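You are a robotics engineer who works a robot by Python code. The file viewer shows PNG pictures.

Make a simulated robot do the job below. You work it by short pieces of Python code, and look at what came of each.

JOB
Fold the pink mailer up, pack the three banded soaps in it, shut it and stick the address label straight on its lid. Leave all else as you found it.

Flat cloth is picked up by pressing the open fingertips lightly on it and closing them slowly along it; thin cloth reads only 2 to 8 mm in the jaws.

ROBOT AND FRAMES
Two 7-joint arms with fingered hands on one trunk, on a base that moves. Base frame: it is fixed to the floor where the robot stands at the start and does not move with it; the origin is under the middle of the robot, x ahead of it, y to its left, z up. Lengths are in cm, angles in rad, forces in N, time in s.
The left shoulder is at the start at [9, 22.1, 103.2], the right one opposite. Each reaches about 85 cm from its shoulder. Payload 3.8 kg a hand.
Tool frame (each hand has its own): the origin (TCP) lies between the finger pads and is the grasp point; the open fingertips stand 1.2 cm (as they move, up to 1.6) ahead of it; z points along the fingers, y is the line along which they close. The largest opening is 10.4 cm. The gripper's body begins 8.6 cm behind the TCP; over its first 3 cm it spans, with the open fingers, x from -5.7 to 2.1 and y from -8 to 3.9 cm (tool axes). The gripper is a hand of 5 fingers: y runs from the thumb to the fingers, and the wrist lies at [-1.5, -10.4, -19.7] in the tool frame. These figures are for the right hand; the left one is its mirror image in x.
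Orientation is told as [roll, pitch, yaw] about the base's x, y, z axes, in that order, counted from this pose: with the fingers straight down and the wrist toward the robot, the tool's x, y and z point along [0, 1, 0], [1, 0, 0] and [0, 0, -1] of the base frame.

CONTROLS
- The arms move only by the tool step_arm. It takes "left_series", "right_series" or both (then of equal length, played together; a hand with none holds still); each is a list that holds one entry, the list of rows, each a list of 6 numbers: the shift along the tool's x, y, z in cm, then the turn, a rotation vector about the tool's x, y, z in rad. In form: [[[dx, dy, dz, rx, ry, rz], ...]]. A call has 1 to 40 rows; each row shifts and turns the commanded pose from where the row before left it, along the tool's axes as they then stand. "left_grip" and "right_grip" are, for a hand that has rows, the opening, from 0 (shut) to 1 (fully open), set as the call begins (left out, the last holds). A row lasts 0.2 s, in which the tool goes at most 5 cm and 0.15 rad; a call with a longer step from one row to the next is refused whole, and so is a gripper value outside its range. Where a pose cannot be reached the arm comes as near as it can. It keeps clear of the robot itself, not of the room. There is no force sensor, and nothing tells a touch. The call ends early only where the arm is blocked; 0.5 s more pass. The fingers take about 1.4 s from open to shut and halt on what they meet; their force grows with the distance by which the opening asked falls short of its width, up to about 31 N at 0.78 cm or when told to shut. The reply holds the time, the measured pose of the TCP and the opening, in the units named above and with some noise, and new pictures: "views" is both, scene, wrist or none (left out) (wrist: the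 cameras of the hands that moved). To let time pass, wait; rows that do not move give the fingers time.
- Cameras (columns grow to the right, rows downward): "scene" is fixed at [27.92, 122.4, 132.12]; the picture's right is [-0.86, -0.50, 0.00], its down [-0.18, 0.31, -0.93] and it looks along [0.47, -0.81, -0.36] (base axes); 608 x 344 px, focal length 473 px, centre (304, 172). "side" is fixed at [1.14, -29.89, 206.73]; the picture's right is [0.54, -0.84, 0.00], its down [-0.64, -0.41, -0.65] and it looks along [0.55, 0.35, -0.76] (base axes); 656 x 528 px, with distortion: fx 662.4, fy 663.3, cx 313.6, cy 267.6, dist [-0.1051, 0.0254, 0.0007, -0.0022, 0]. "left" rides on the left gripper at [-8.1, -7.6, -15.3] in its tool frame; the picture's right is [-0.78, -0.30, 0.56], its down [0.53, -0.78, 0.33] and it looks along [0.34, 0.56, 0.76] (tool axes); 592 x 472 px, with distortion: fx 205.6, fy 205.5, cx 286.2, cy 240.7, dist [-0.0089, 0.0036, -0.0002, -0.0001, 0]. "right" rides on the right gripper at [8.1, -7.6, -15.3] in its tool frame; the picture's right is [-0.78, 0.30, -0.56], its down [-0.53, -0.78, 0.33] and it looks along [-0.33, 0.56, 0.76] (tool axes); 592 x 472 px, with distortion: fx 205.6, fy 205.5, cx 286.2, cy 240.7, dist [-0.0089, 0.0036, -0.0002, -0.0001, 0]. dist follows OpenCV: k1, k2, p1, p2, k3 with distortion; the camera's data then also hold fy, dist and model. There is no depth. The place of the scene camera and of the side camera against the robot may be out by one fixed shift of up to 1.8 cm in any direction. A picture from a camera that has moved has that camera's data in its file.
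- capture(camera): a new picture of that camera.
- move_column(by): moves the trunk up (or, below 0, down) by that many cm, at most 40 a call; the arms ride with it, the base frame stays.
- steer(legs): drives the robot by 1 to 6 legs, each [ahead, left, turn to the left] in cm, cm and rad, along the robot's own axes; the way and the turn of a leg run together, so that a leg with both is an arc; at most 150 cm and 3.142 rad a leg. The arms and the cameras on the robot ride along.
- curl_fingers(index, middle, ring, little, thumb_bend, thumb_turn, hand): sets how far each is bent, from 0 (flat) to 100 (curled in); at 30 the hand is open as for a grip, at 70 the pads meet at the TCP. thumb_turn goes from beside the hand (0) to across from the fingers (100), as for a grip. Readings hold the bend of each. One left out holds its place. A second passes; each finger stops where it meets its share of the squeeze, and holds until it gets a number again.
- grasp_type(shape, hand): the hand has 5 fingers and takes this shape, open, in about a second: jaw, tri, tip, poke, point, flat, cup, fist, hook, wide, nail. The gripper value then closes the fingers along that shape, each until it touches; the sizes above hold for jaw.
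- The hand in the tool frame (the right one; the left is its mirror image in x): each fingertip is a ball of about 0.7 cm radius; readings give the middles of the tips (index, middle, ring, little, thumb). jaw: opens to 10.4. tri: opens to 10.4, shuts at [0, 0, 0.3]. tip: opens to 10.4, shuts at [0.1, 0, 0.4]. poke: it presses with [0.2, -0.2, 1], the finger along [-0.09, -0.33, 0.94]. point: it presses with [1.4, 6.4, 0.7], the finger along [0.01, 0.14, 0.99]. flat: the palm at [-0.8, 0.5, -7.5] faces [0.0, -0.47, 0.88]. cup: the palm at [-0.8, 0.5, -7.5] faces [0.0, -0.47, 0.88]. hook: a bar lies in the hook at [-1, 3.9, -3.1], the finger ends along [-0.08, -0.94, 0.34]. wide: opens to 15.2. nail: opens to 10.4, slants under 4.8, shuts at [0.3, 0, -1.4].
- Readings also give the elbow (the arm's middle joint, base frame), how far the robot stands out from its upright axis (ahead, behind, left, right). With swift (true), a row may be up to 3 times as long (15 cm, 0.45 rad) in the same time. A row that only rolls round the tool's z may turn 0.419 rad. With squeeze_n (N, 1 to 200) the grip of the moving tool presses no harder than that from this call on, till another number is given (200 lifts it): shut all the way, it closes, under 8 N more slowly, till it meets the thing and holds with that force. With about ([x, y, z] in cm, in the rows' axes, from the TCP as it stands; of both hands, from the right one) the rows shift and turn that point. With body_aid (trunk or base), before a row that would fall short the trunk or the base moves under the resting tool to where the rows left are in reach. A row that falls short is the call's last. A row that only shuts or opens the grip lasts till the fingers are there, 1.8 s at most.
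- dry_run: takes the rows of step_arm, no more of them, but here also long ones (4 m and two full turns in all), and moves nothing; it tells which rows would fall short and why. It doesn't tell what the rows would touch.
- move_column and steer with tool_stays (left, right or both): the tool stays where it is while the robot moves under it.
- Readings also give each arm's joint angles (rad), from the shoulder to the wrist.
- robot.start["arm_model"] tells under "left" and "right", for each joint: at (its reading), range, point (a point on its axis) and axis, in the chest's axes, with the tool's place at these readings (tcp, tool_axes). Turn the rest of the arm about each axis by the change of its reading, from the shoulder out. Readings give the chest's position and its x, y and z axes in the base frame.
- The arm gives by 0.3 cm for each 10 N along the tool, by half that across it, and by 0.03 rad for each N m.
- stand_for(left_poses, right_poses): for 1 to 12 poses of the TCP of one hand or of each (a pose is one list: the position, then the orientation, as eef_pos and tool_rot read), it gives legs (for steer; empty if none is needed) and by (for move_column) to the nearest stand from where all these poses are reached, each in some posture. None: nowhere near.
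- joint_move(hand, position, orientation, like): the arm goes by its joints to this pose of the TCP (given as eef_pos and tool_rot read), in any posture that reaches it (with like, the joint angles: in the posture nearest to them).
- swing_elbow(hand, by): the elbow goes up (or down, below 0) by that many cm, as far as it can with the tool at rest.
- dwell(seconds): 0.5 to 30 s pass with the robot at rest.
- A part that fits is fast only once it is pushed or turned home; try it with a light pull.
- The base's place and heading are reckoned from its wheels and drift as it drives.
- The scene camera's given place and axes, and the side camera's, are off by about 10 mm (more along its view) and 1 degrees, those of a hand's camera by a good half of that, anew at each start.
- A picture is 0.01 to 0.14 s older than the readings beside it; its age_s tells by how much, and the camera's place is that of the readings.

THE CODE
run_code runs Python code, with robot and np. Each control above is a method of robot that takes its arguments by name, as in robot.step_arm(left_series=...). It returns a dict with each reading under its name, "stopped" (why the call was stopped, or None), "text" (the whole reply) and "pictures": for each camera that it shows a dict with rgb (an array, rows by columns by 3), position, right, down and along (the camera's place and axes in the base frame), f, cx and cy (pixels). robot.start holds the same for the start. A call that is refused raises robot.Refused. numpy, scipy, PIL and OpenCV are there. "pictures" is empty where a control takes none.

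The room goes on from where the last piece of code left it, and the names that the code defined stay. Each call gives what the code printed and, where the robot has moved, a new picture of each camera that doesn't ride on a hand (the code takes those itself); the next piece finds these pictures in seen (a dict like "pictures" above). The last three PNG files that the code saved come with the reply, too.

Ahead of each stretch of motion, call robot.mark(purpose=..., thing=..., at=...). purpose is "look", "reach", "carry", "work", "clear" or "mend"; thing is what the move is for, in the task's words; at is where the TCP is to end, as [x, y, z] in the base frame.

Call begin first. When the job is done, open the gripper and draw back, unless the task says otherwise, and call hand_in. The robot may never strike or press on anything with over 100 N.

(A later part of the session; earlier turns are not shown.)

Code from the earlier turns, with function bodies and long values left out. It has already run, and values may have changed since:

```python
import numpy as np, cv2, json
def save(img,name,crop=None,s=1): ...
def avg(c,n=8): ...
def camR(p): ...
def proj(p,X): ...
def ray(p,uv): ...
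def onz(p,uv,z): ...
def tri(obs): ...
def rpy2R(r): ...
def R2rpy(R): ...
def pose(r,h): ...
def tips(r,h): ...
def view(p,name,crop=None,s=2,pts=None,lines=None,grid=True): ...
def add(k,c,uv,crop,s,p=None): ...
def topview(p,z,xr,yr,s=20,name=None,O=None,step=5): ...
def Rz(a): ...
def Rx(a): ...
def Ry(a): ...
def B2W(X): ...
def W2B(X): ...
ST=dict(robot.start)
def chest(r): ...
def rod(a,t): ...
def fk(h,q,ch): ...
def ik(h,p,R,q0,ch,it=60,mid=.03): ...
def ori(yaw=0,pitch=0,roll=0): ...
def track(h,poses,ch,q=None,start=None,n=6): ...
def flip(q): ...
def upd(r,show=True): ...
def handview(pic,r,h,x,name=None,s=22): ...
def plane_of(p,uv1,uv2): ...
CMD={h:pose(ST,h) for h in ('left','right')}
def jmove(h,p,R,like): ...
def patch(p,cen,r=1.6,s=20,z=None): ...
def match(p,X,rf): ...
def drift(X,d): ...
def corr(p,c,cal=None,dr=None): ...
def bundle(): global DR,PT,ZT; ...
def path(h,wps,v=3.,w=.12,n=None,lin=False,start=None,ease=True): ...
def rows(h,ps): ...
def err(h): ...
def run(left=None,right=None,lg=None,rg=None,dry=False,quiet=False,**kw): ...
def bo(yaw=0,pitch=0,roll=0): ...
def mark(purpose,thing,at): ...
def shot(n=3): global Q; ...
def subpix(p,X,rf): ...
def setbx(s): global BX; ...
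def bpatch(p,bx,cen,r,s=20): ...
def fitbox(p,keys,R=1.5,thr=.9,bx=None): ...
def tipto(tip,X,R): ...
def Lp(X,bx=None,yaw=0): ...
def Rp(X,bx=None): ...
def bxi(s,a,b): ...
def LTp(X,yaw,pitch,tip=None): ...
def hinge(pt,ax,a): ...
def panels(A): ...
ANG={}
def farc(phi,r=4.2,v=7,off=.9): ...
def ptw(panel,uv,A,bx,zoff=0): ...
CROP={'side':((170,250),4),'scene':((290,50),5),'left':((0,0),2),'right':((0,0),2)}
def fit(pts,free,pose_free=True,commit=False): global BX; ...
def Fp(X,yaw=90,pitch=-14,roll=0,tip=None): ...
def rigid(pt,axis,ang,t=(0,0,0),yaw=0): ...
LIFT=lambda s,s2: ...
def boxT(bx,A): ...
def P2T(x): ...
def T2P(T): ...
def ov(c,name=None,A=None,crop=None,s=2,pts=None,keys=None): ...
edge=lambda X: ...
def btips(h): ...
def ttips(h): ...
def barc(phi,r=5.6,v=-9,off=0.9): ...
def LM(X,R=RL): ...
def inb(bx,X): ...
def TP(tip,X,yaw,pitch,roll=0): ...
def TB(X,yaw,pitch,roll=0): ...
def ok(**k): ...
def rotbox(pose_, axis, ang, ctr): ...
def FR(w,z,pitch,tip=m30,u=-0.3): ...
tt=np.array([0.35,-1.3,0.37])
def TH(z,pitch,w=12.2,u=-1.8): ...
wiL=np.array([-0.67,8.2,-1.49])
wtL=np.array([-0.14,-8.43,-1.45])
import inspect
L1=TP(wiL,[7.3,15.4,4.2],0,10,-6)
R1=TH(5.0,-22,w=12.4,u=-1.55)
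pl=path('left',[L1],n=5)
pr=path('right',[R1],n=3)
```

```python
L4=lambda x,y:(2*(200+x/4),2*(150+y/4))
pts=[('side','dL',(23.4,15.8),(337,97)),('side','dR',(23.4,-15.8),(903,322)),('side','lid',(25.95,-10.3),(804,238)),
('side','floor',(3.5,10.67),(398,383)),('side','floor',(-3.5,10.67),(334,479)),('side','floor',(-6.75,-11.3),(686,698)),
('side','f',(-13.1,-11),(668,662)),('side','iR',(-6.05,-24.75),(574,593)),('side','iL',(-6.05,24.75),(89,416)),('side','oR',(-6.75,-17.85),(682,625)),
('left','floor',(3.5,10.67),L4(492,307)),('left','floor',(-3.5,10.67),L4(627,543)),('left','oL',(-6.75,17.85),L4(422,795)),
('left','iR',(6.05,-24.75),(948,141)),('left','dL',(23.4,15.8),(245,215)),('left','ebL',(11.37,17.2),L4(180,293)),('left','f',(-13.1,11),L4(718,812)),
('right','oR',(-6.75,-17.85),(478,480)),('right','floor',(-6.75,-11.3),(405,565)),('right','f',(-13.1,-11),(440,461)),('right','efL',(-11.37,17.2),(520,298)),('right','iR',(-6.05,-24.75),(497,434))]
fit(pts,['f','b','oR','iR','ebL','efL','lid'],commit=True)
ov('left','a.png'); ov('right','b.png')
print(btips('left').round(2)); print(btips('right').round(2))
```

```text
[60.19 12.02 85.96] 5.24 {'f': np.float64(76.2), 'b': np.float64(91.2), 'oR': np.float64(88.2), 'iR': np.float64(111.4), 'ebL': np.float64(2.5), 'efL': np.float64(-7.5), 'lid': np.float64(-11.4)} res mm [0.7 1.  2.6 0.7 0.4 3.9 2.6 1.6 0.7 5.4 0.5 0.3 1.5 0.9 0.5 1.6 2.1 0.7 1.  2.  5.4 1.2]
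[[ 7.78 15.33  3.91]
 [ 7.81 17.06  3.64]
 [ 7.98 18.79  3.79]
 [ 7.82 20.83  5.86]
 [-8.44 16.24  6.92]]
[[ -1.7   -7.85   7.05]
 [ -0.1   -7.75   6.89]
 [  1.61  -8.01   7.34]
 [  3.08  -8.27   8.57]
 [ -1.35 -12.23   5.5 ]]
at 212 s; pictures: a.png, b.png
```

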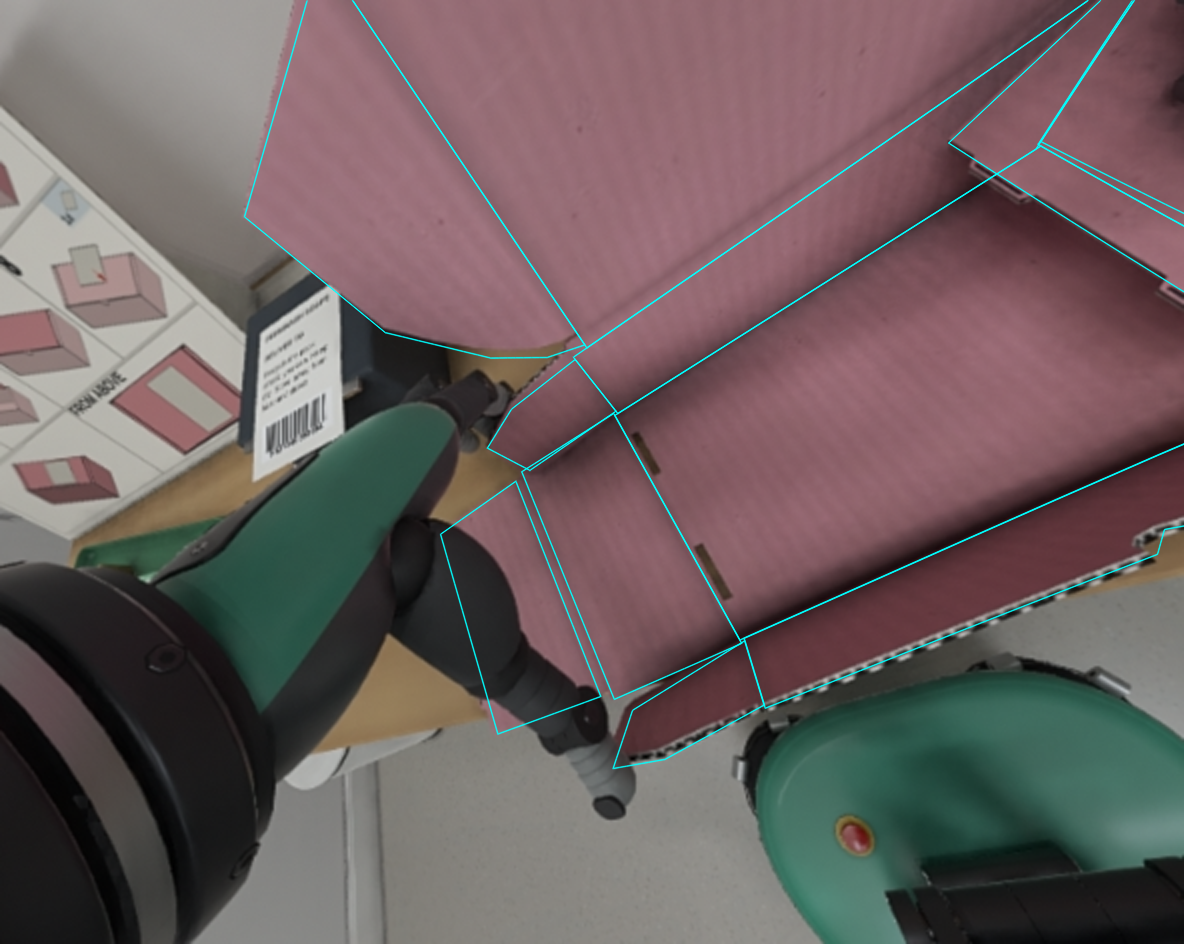

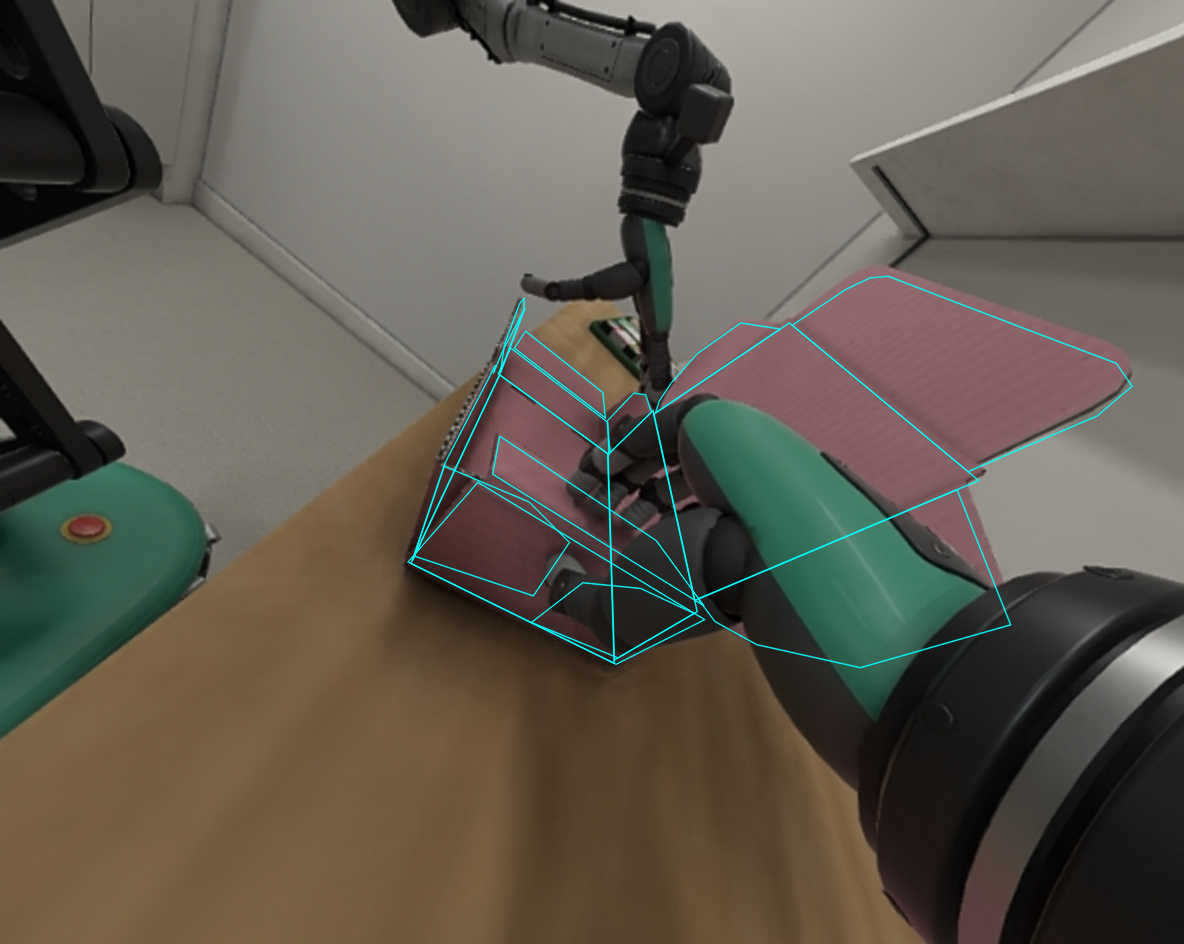

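```python
ANG.update(lid=0,efL=-3)
fit(pts,['f','b','oR','iR','ebL'],commit=True)
L2=TP(wiL,[6.35,15.7,4.2],2.5,7,-6)
print(W2B(L2[0]+L2[1]@np.array(wtL)))
pl=path('left',[L2],n=4)
if ok(left=pl):
    mark('work','pink mailer: stand the front and back walls up',L2[0])
    run(left=pl)
    shot(); ov('side','a.png'); ov('right','b.png'); ov('left','c.png')
    print(btips('left').round(2)); print(btips('right').round(2),err('right'))
```

```text
[60.19 12.   85.96] 5.33 {'f': np.float64(75.4), 'b': np.float64(84.4), 'oR': np.float64(88.3), 'iR': np.float64(111.3), 'ebL': np.float64(8.2)} res mm [0.8 1.1 3.6 0.6 0.6 3.6 2.7 1.7 0.3 5.4 0.7 0.6 1.9 0.8 1.6 1.3 3.2 0.9 1.  1.1 7.3 1.3]
[-10.17  15.5    6.13]
every row is in reach
left fingertips at the last pose, as now bent (base frame): [[65.0, 28.4, 90.0], [64.8, 30.1, 89.7], [64.7, 31.8, 89.9], [64.1, 33.7, 91.9], [48.7, 26.7, 92.1]]
left t 213.1 box [-2.05 16.03  3.55] err [-0.07  0.17 -0.11] [-0.02  0.04  0.08] gap 15.18 bend [14.0, 16.0, 12.0, 0.0, 0.0, 100.0]
["left joints allow a turn about the tool's z of: [3.665, -0.873]"]
[[  6.39  15.94   3.93]
 [  6.25  17.69   3.69]
 [  6.31  19.42   3.84]
 [  5.92  21.45   5.9 ]
 [-10.07  15.85   6.1 ]]
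[[ -1.71  -7.78   7.02]
 [ -0.03  -7.84   6.94]
 [  1.61  -7.94   7.31]
 [  3.08  -8.2    8.54]
 [ -1.18 -12.58   5.22]] (array([0.13, 0.1 , 0.12]), array([ 0.,  0., -0.]))
at 213 s; pictures: scene, side, a.png, b.png, c.png
```

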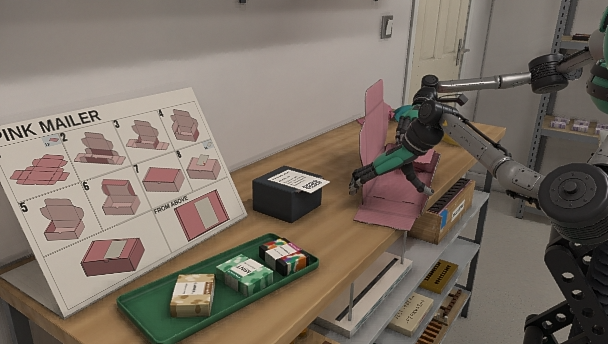

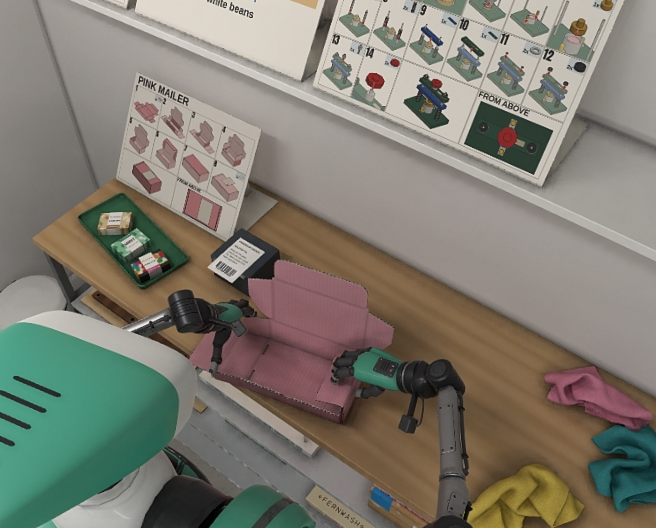

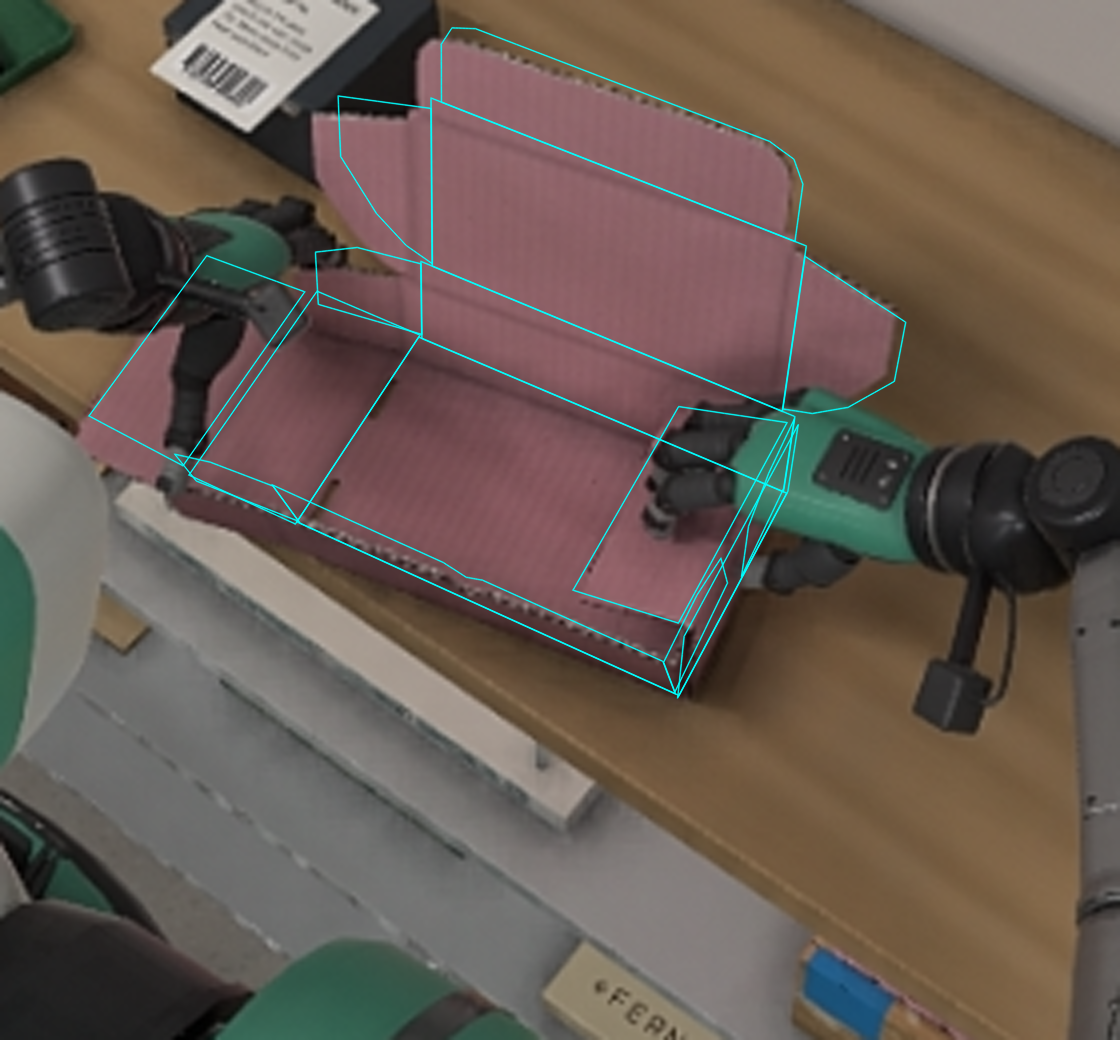

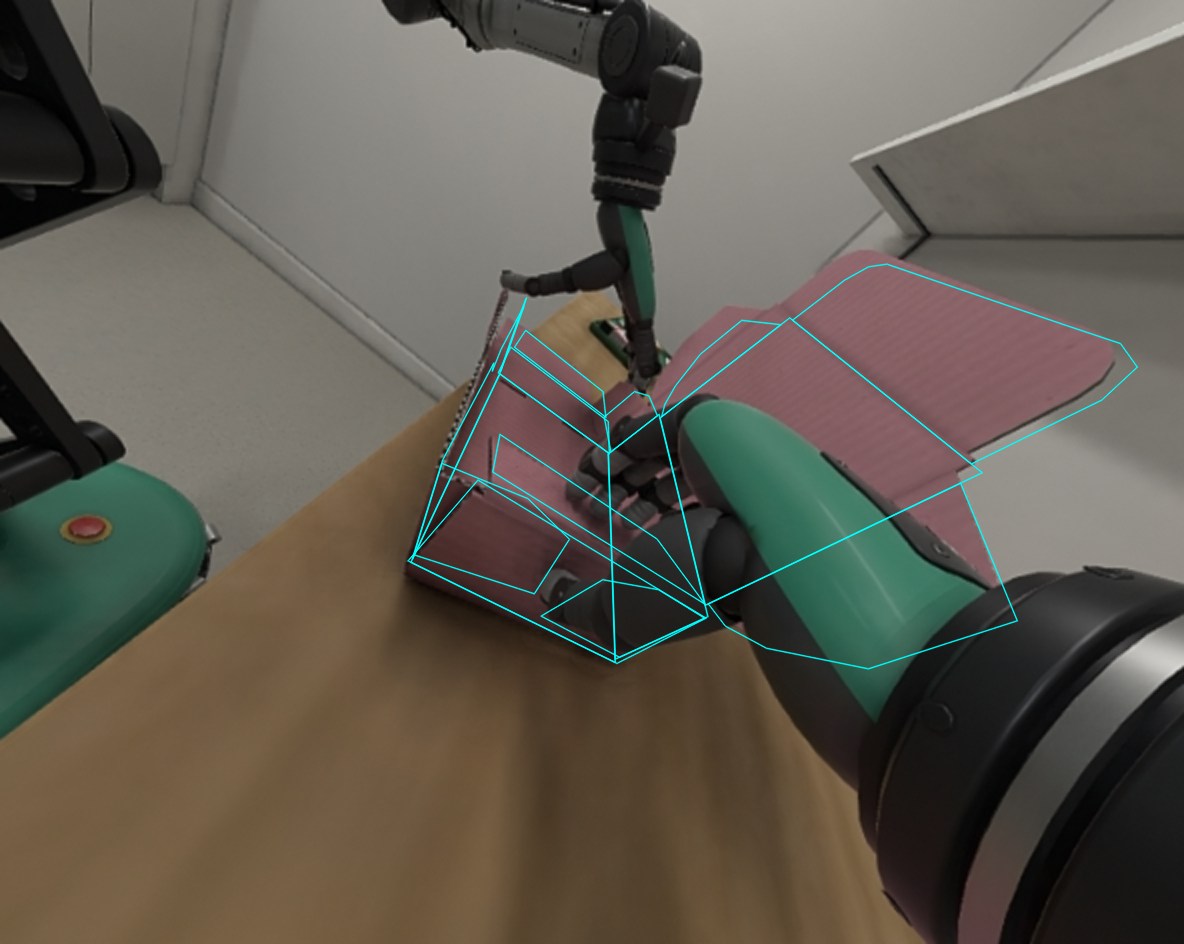

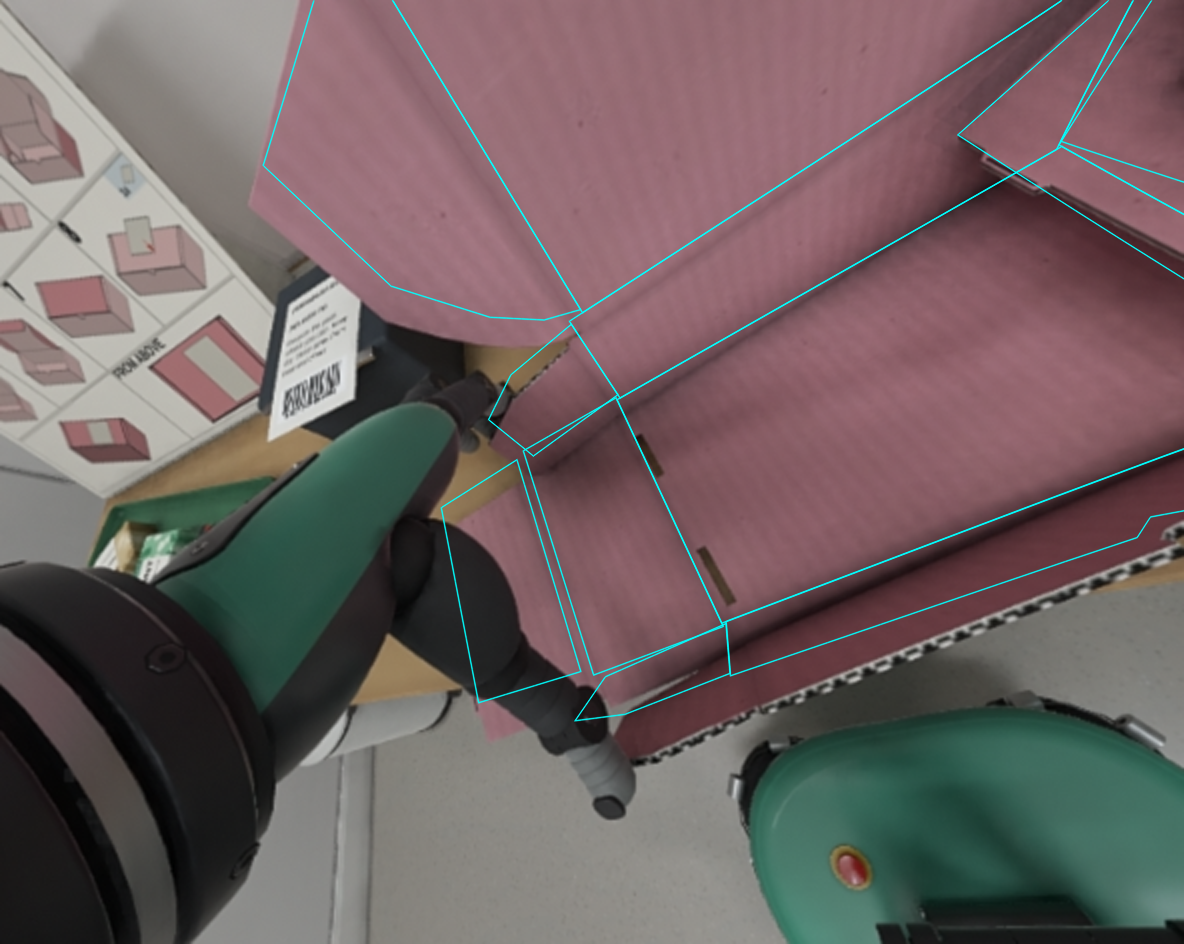

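```python
view(Q['right'],'a.png',(210,110,350,250),8)
view(Q['scene'],'b.png',(340,130,460,240),9)
view(Q['side'],'c.png',(180,290,300,400),9)
pts=[('side','dL',(23.4,15.8),(313,114)),('side','dR',(23.4,-15.8),(897,321)),
('side','floor',(3.5,10.67),(385,398)),('side','floor',(-3.5,10.67),(328,495)),('side','floor',(-6.75,-11.3),(692,699)),
('side','f',(-13.1,-11),(675,664)),('side','iR',(-6.05,-24.75),(580,602)),('side','iL',(-6.05,24.75),(76,442)),('side','oR',(-6.75,-17.85),(692,630)),
('left','floor',(3.5,10.67),(650,455)),('left','floor',(-3.5,10.67),(716,575)),('left','iL',(-6.05,24.75),(493,741)),
('left','dL',(23.4,15.8),(248,204)),
('right','oR',(-6.75,-17.85),(477,489)),('right','floor',(-6.75,-11.3),(405,571)),('right','f',(-13.1,-11),(440,465))]
fit(pts,['f','b','oR','iR'],commit=True)
print(btips('left').round(2)); print(btips('right').round(2))
```

```text
[59.7  11.92 85.96] 8.61 {'f': np.float64(74.7), 'b': np.float64(85.6), 'oR': np.float64(88.7), 'iR': np.float64(115.7)} res mm [1.2 1.8 1.  1.5 2.3 1.2 0.  1.6 3.  0.2 0.7 1.  0.9 0.8 0.9 1.1]
[[ 7.79 15.56  3.93]
 [ 7.75 17.31  3.69]
 [ 7.9  19.04  3.84]
 [ 7.63 21.08  5.9 ]
 [-8.65 16.41  6.1 ]]
[[ -1.66  -7.66   7.02]
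 [  0.02  -7.82   6.94]
 [  1.65  -8.01   7.31]
 [  3.1   -8.35   8.54]
 [ -1.4  -12.48   5.22]]
at 213 s; pictures: a.png, b.png, c.png
```

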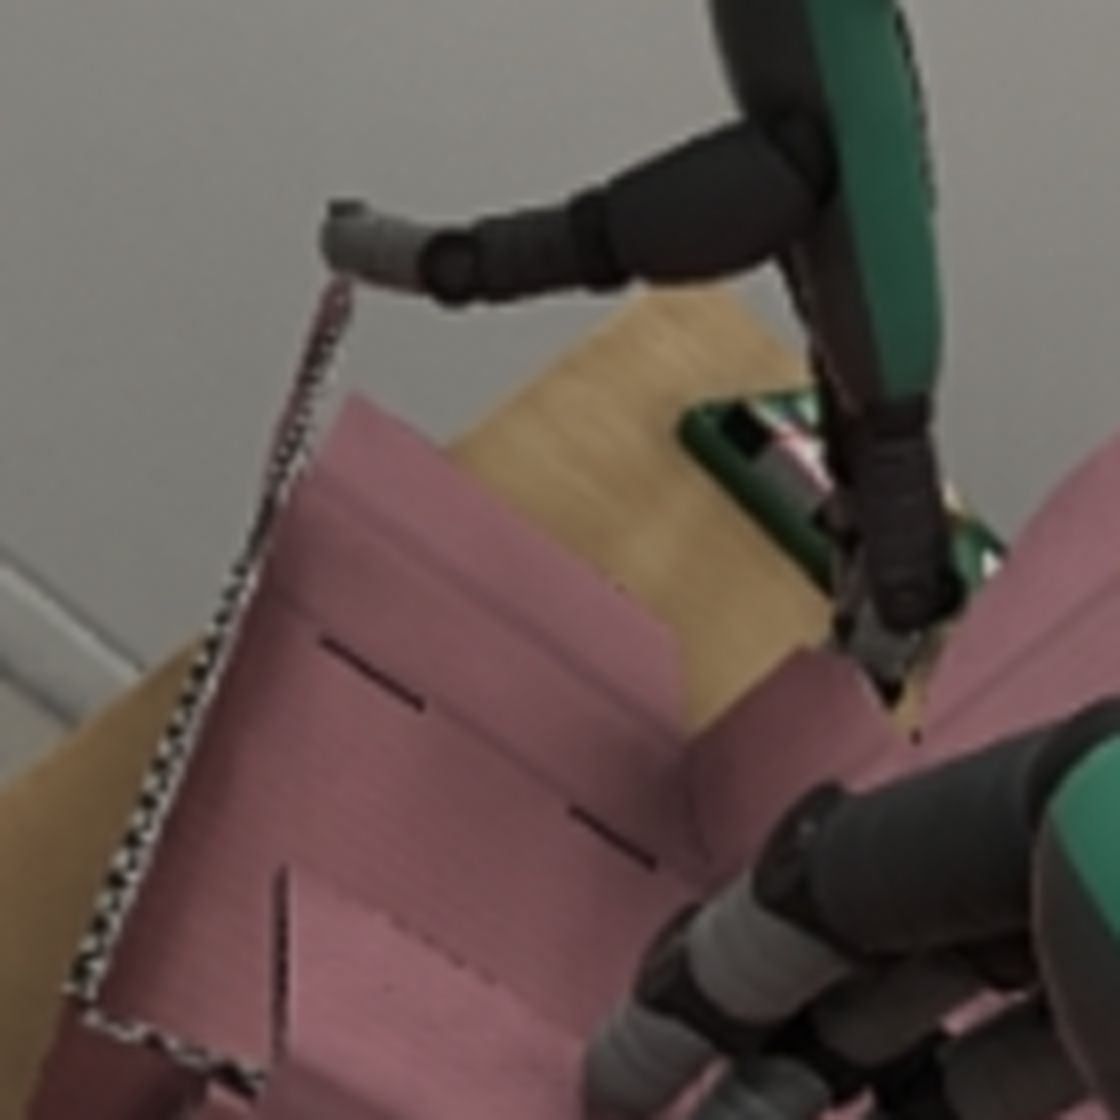

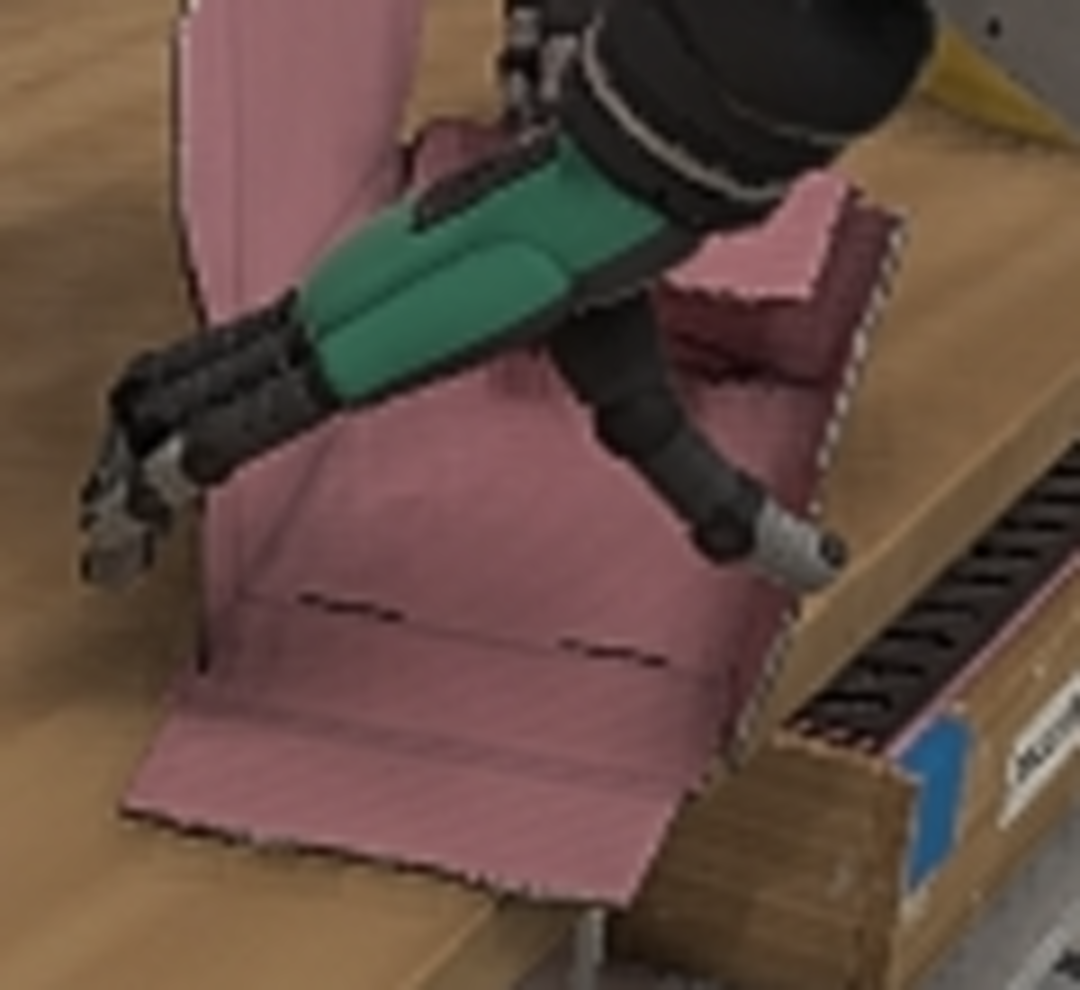

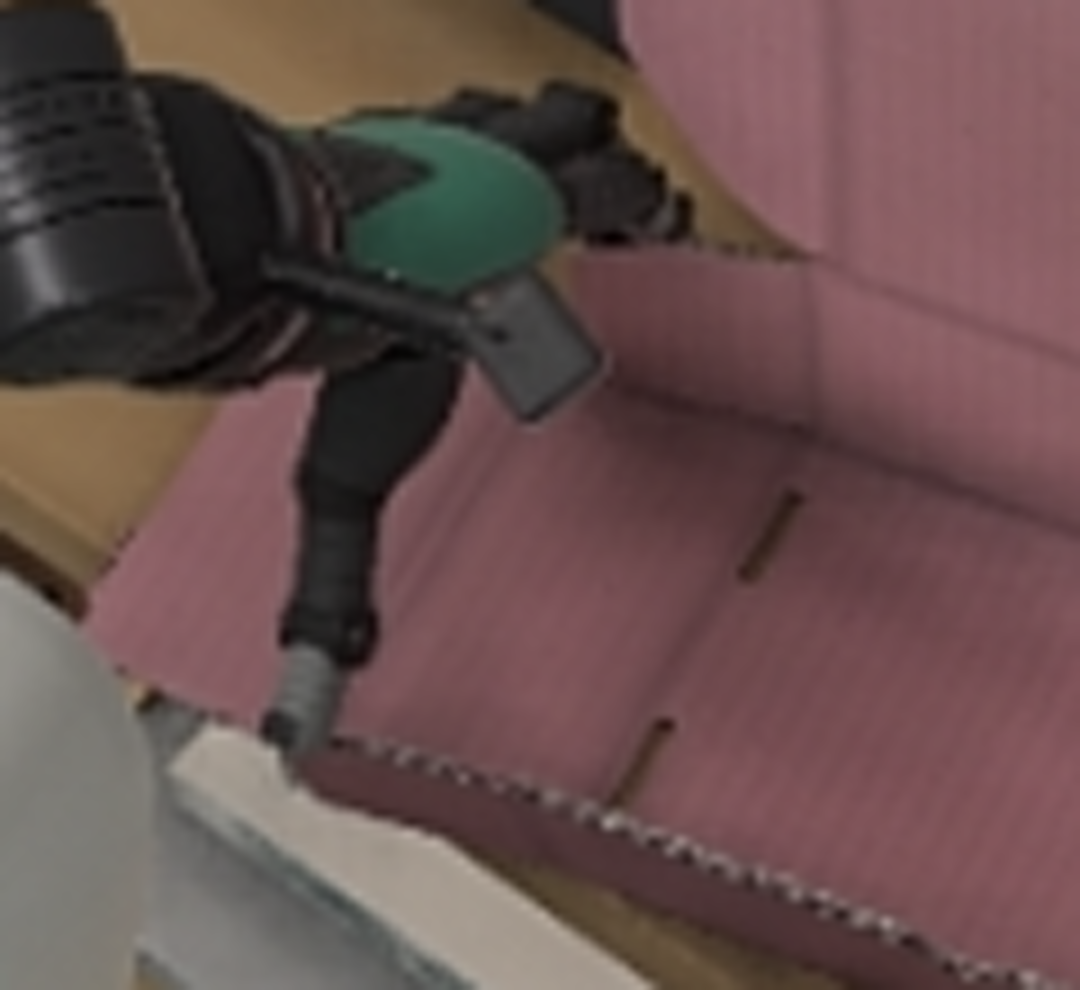

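```python
wiL=np.array([-0.6,8.24,-1.38]); wtL=np.array([0.0,-8.28,-1.53])
print(W2B(CMD['left'][0]+CMD['left'][1]@wtL),W2B(CMD['left'][0]+CMD['left'][1]@wiL))
L3=TP(wtL,[-9.25,15.95,5.7],-0.5,1.5,-6)
print(W2B(L3[0]+L3[1]@wiL))
pl=path('left',[TP(wtL,[-9.1,16.05,6.15],-0.5,4,-6),L3],n=4)
if ok(left=pl):
    mark('work','pink mailer: stand the front and back walls up',L3[0])
    run(left=pl)
    shot(); ov('side','a.png'); view(Q['right'],'b.png',(210,110,350,250),8); ov('left','c.png')
    print(btips('left').round(2)); print(btips('right').round(2),err('right'))
```

```text
[-8.62 16.21  6.18] [ 7.76 15.38  4.08]
[ 7.26 15.19  5.18]
every row is in reach
left fingertips at the last pose, as now bent (base frame): [[64.6, 28.1, 91.1], [64.4, 29.8, 90.8], [64.2, 31.5, 91.0], [63.4, 33.4, 93.0], [48.1, 26.3, 91.6]]
left t 214.4 box [-0.99 15.77  3.96] err [ 0.02  0.06 -0.  ] [0.03 0.46 0.37] gap 15.18 bend [14.0, 16.0, 12.0, 0.0, 0.0, 100.0]
["left joints allow a turn about the tool's z of: [3.84, -1.047]"]
[[ 7.37 15.29  5.09]
 [ 7.34 17.04  4.84]
 [ 7.46 18.77  5.01]
 [ 6.98 20.81  7.04]
 [-9.36 15.96  5.8 ]]
[[ -1.79  -7.57   7.  ]
 [ -0.21  -7.59   6.97]
 [  1.52  -7.92   7.29]
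 [  2.97  -8.26   8.52]
 [ -1.71 -11.95   5.39]] (array([-0.01,  0.17,  0.1 ]), array([ 0.,  0., -0.]))
at 214 s; pictures: scene, side, a.png, b.png, c.png
```

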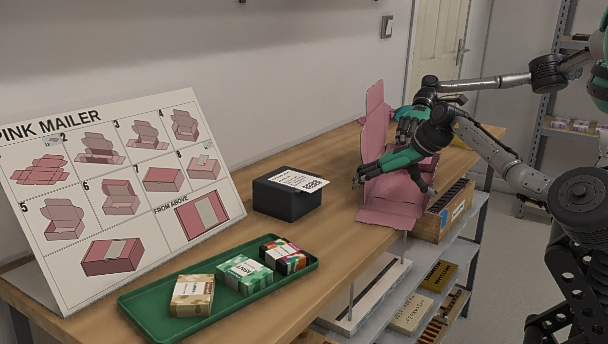

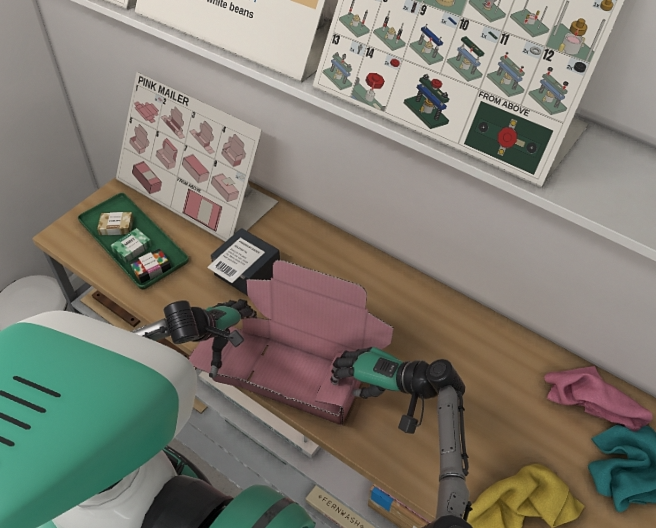

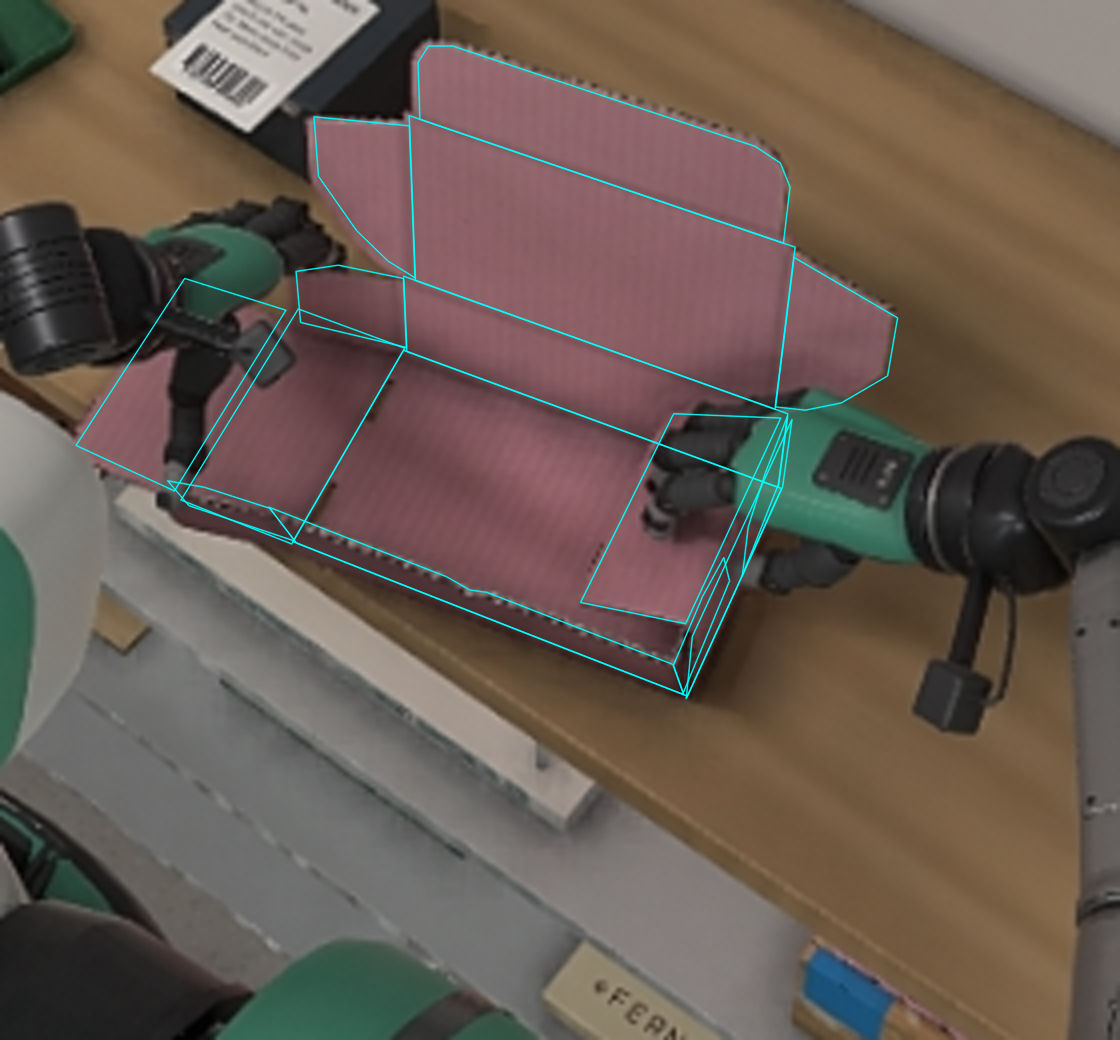

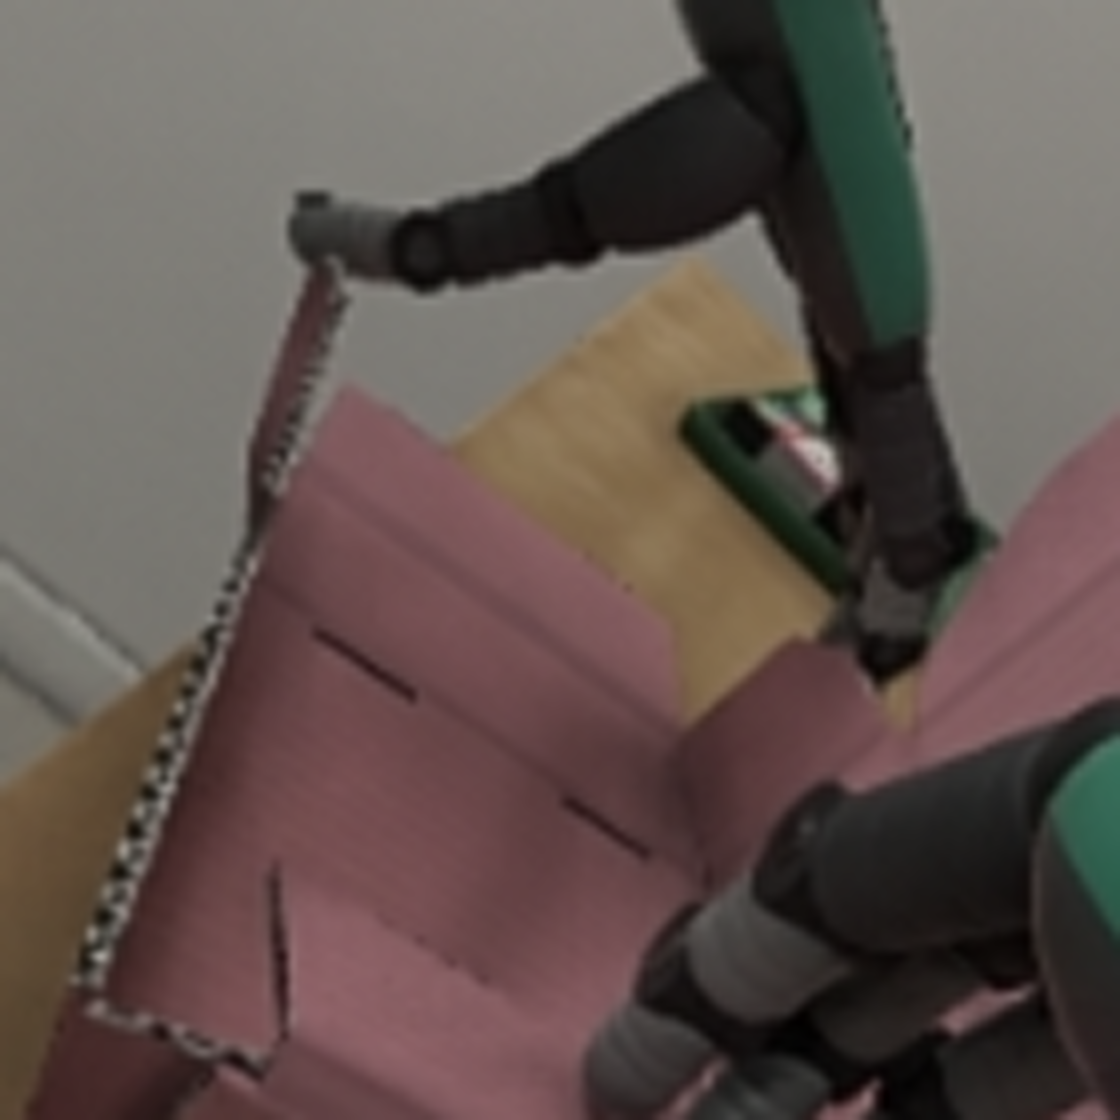

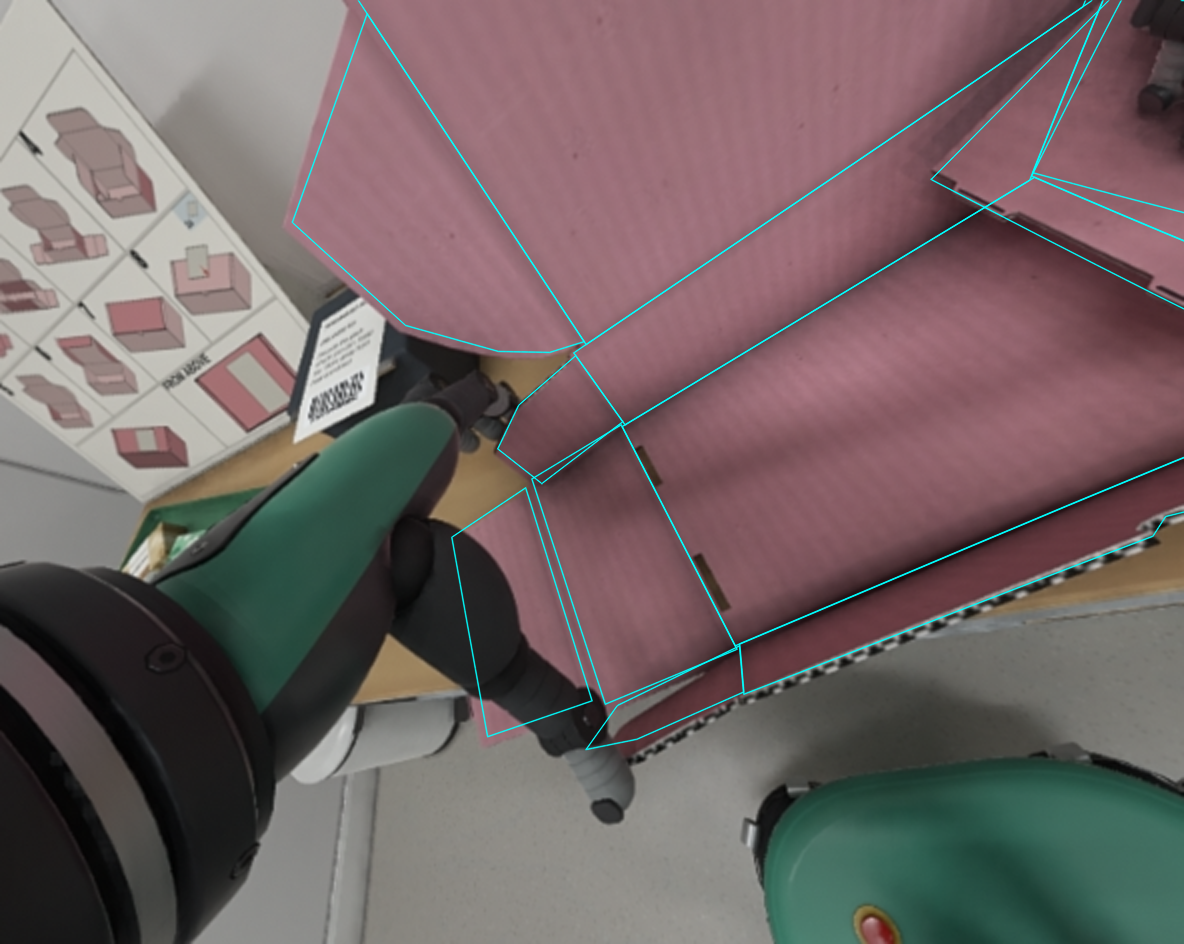

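```python
L4a=TP(wtL,[-9.0,15.95,5.5],-0.5,1.0,-6)
L4b=TP(wtL,[-5.9,16.0,5.5],-3,0.5,-6)
print(W2B(L4b[0]+L4b[1]@wiL))
pl=path('left',[L4a],n=1)+path('left',[L4b],n=5,start=L4a)
if ok(left=pl):
    mark('work','pink mailer: stand the front and back walls up',L4b[0])
    run(left=pl)
    shot(); ov('side','a.png'); ov('right','b.png'); ov('left','c.png')
    print(btips('left').round(2)); print(btips('right').round(2),err('right'))
```

```text
[10.56 14.52  5.27]
every row is in reach
left fingertips at the last pose, as now bent (base frame): [[68.0, 28.0, 91.2], [67.8, 29.6, 90.9], [67.8, 31.4, 91.1], [67.0, 33.3, 93.0], [51.3, 26.9, 91.5]]
left t 216.1 box [ 2.3  15.61  3.88] err [-0.07  0.19 -0.03] [-0.1   0.81  0.18] gap 15.12 bend [14.0, 16.0, 12.0, 0.0, 0.0, 100.0]
["left joints allow a turn about the tool's z of: [3.665, -1.222]"]
[[10.63 14.72  5.18]
 [10.67 16.49  4.85]
 [10.87 18.21  5.02]
 [10.47 20.27  7.04]
 [-6.08 16.13  5.56]]
[[ -1.76  -7.67   7.  ]
 [ -0.28  -7.84   6.98]
 [  1.54  -8.03   7.29]
 [  2.99  -8.37   8.52]
 [ -1.54 -12.24   5.07]] (array([0.02, 0.07, 0.1 ]), array([ 0.,  0., -0.]))
at 216 s; pictures: scene, side, a.png, b.png, c.png
```

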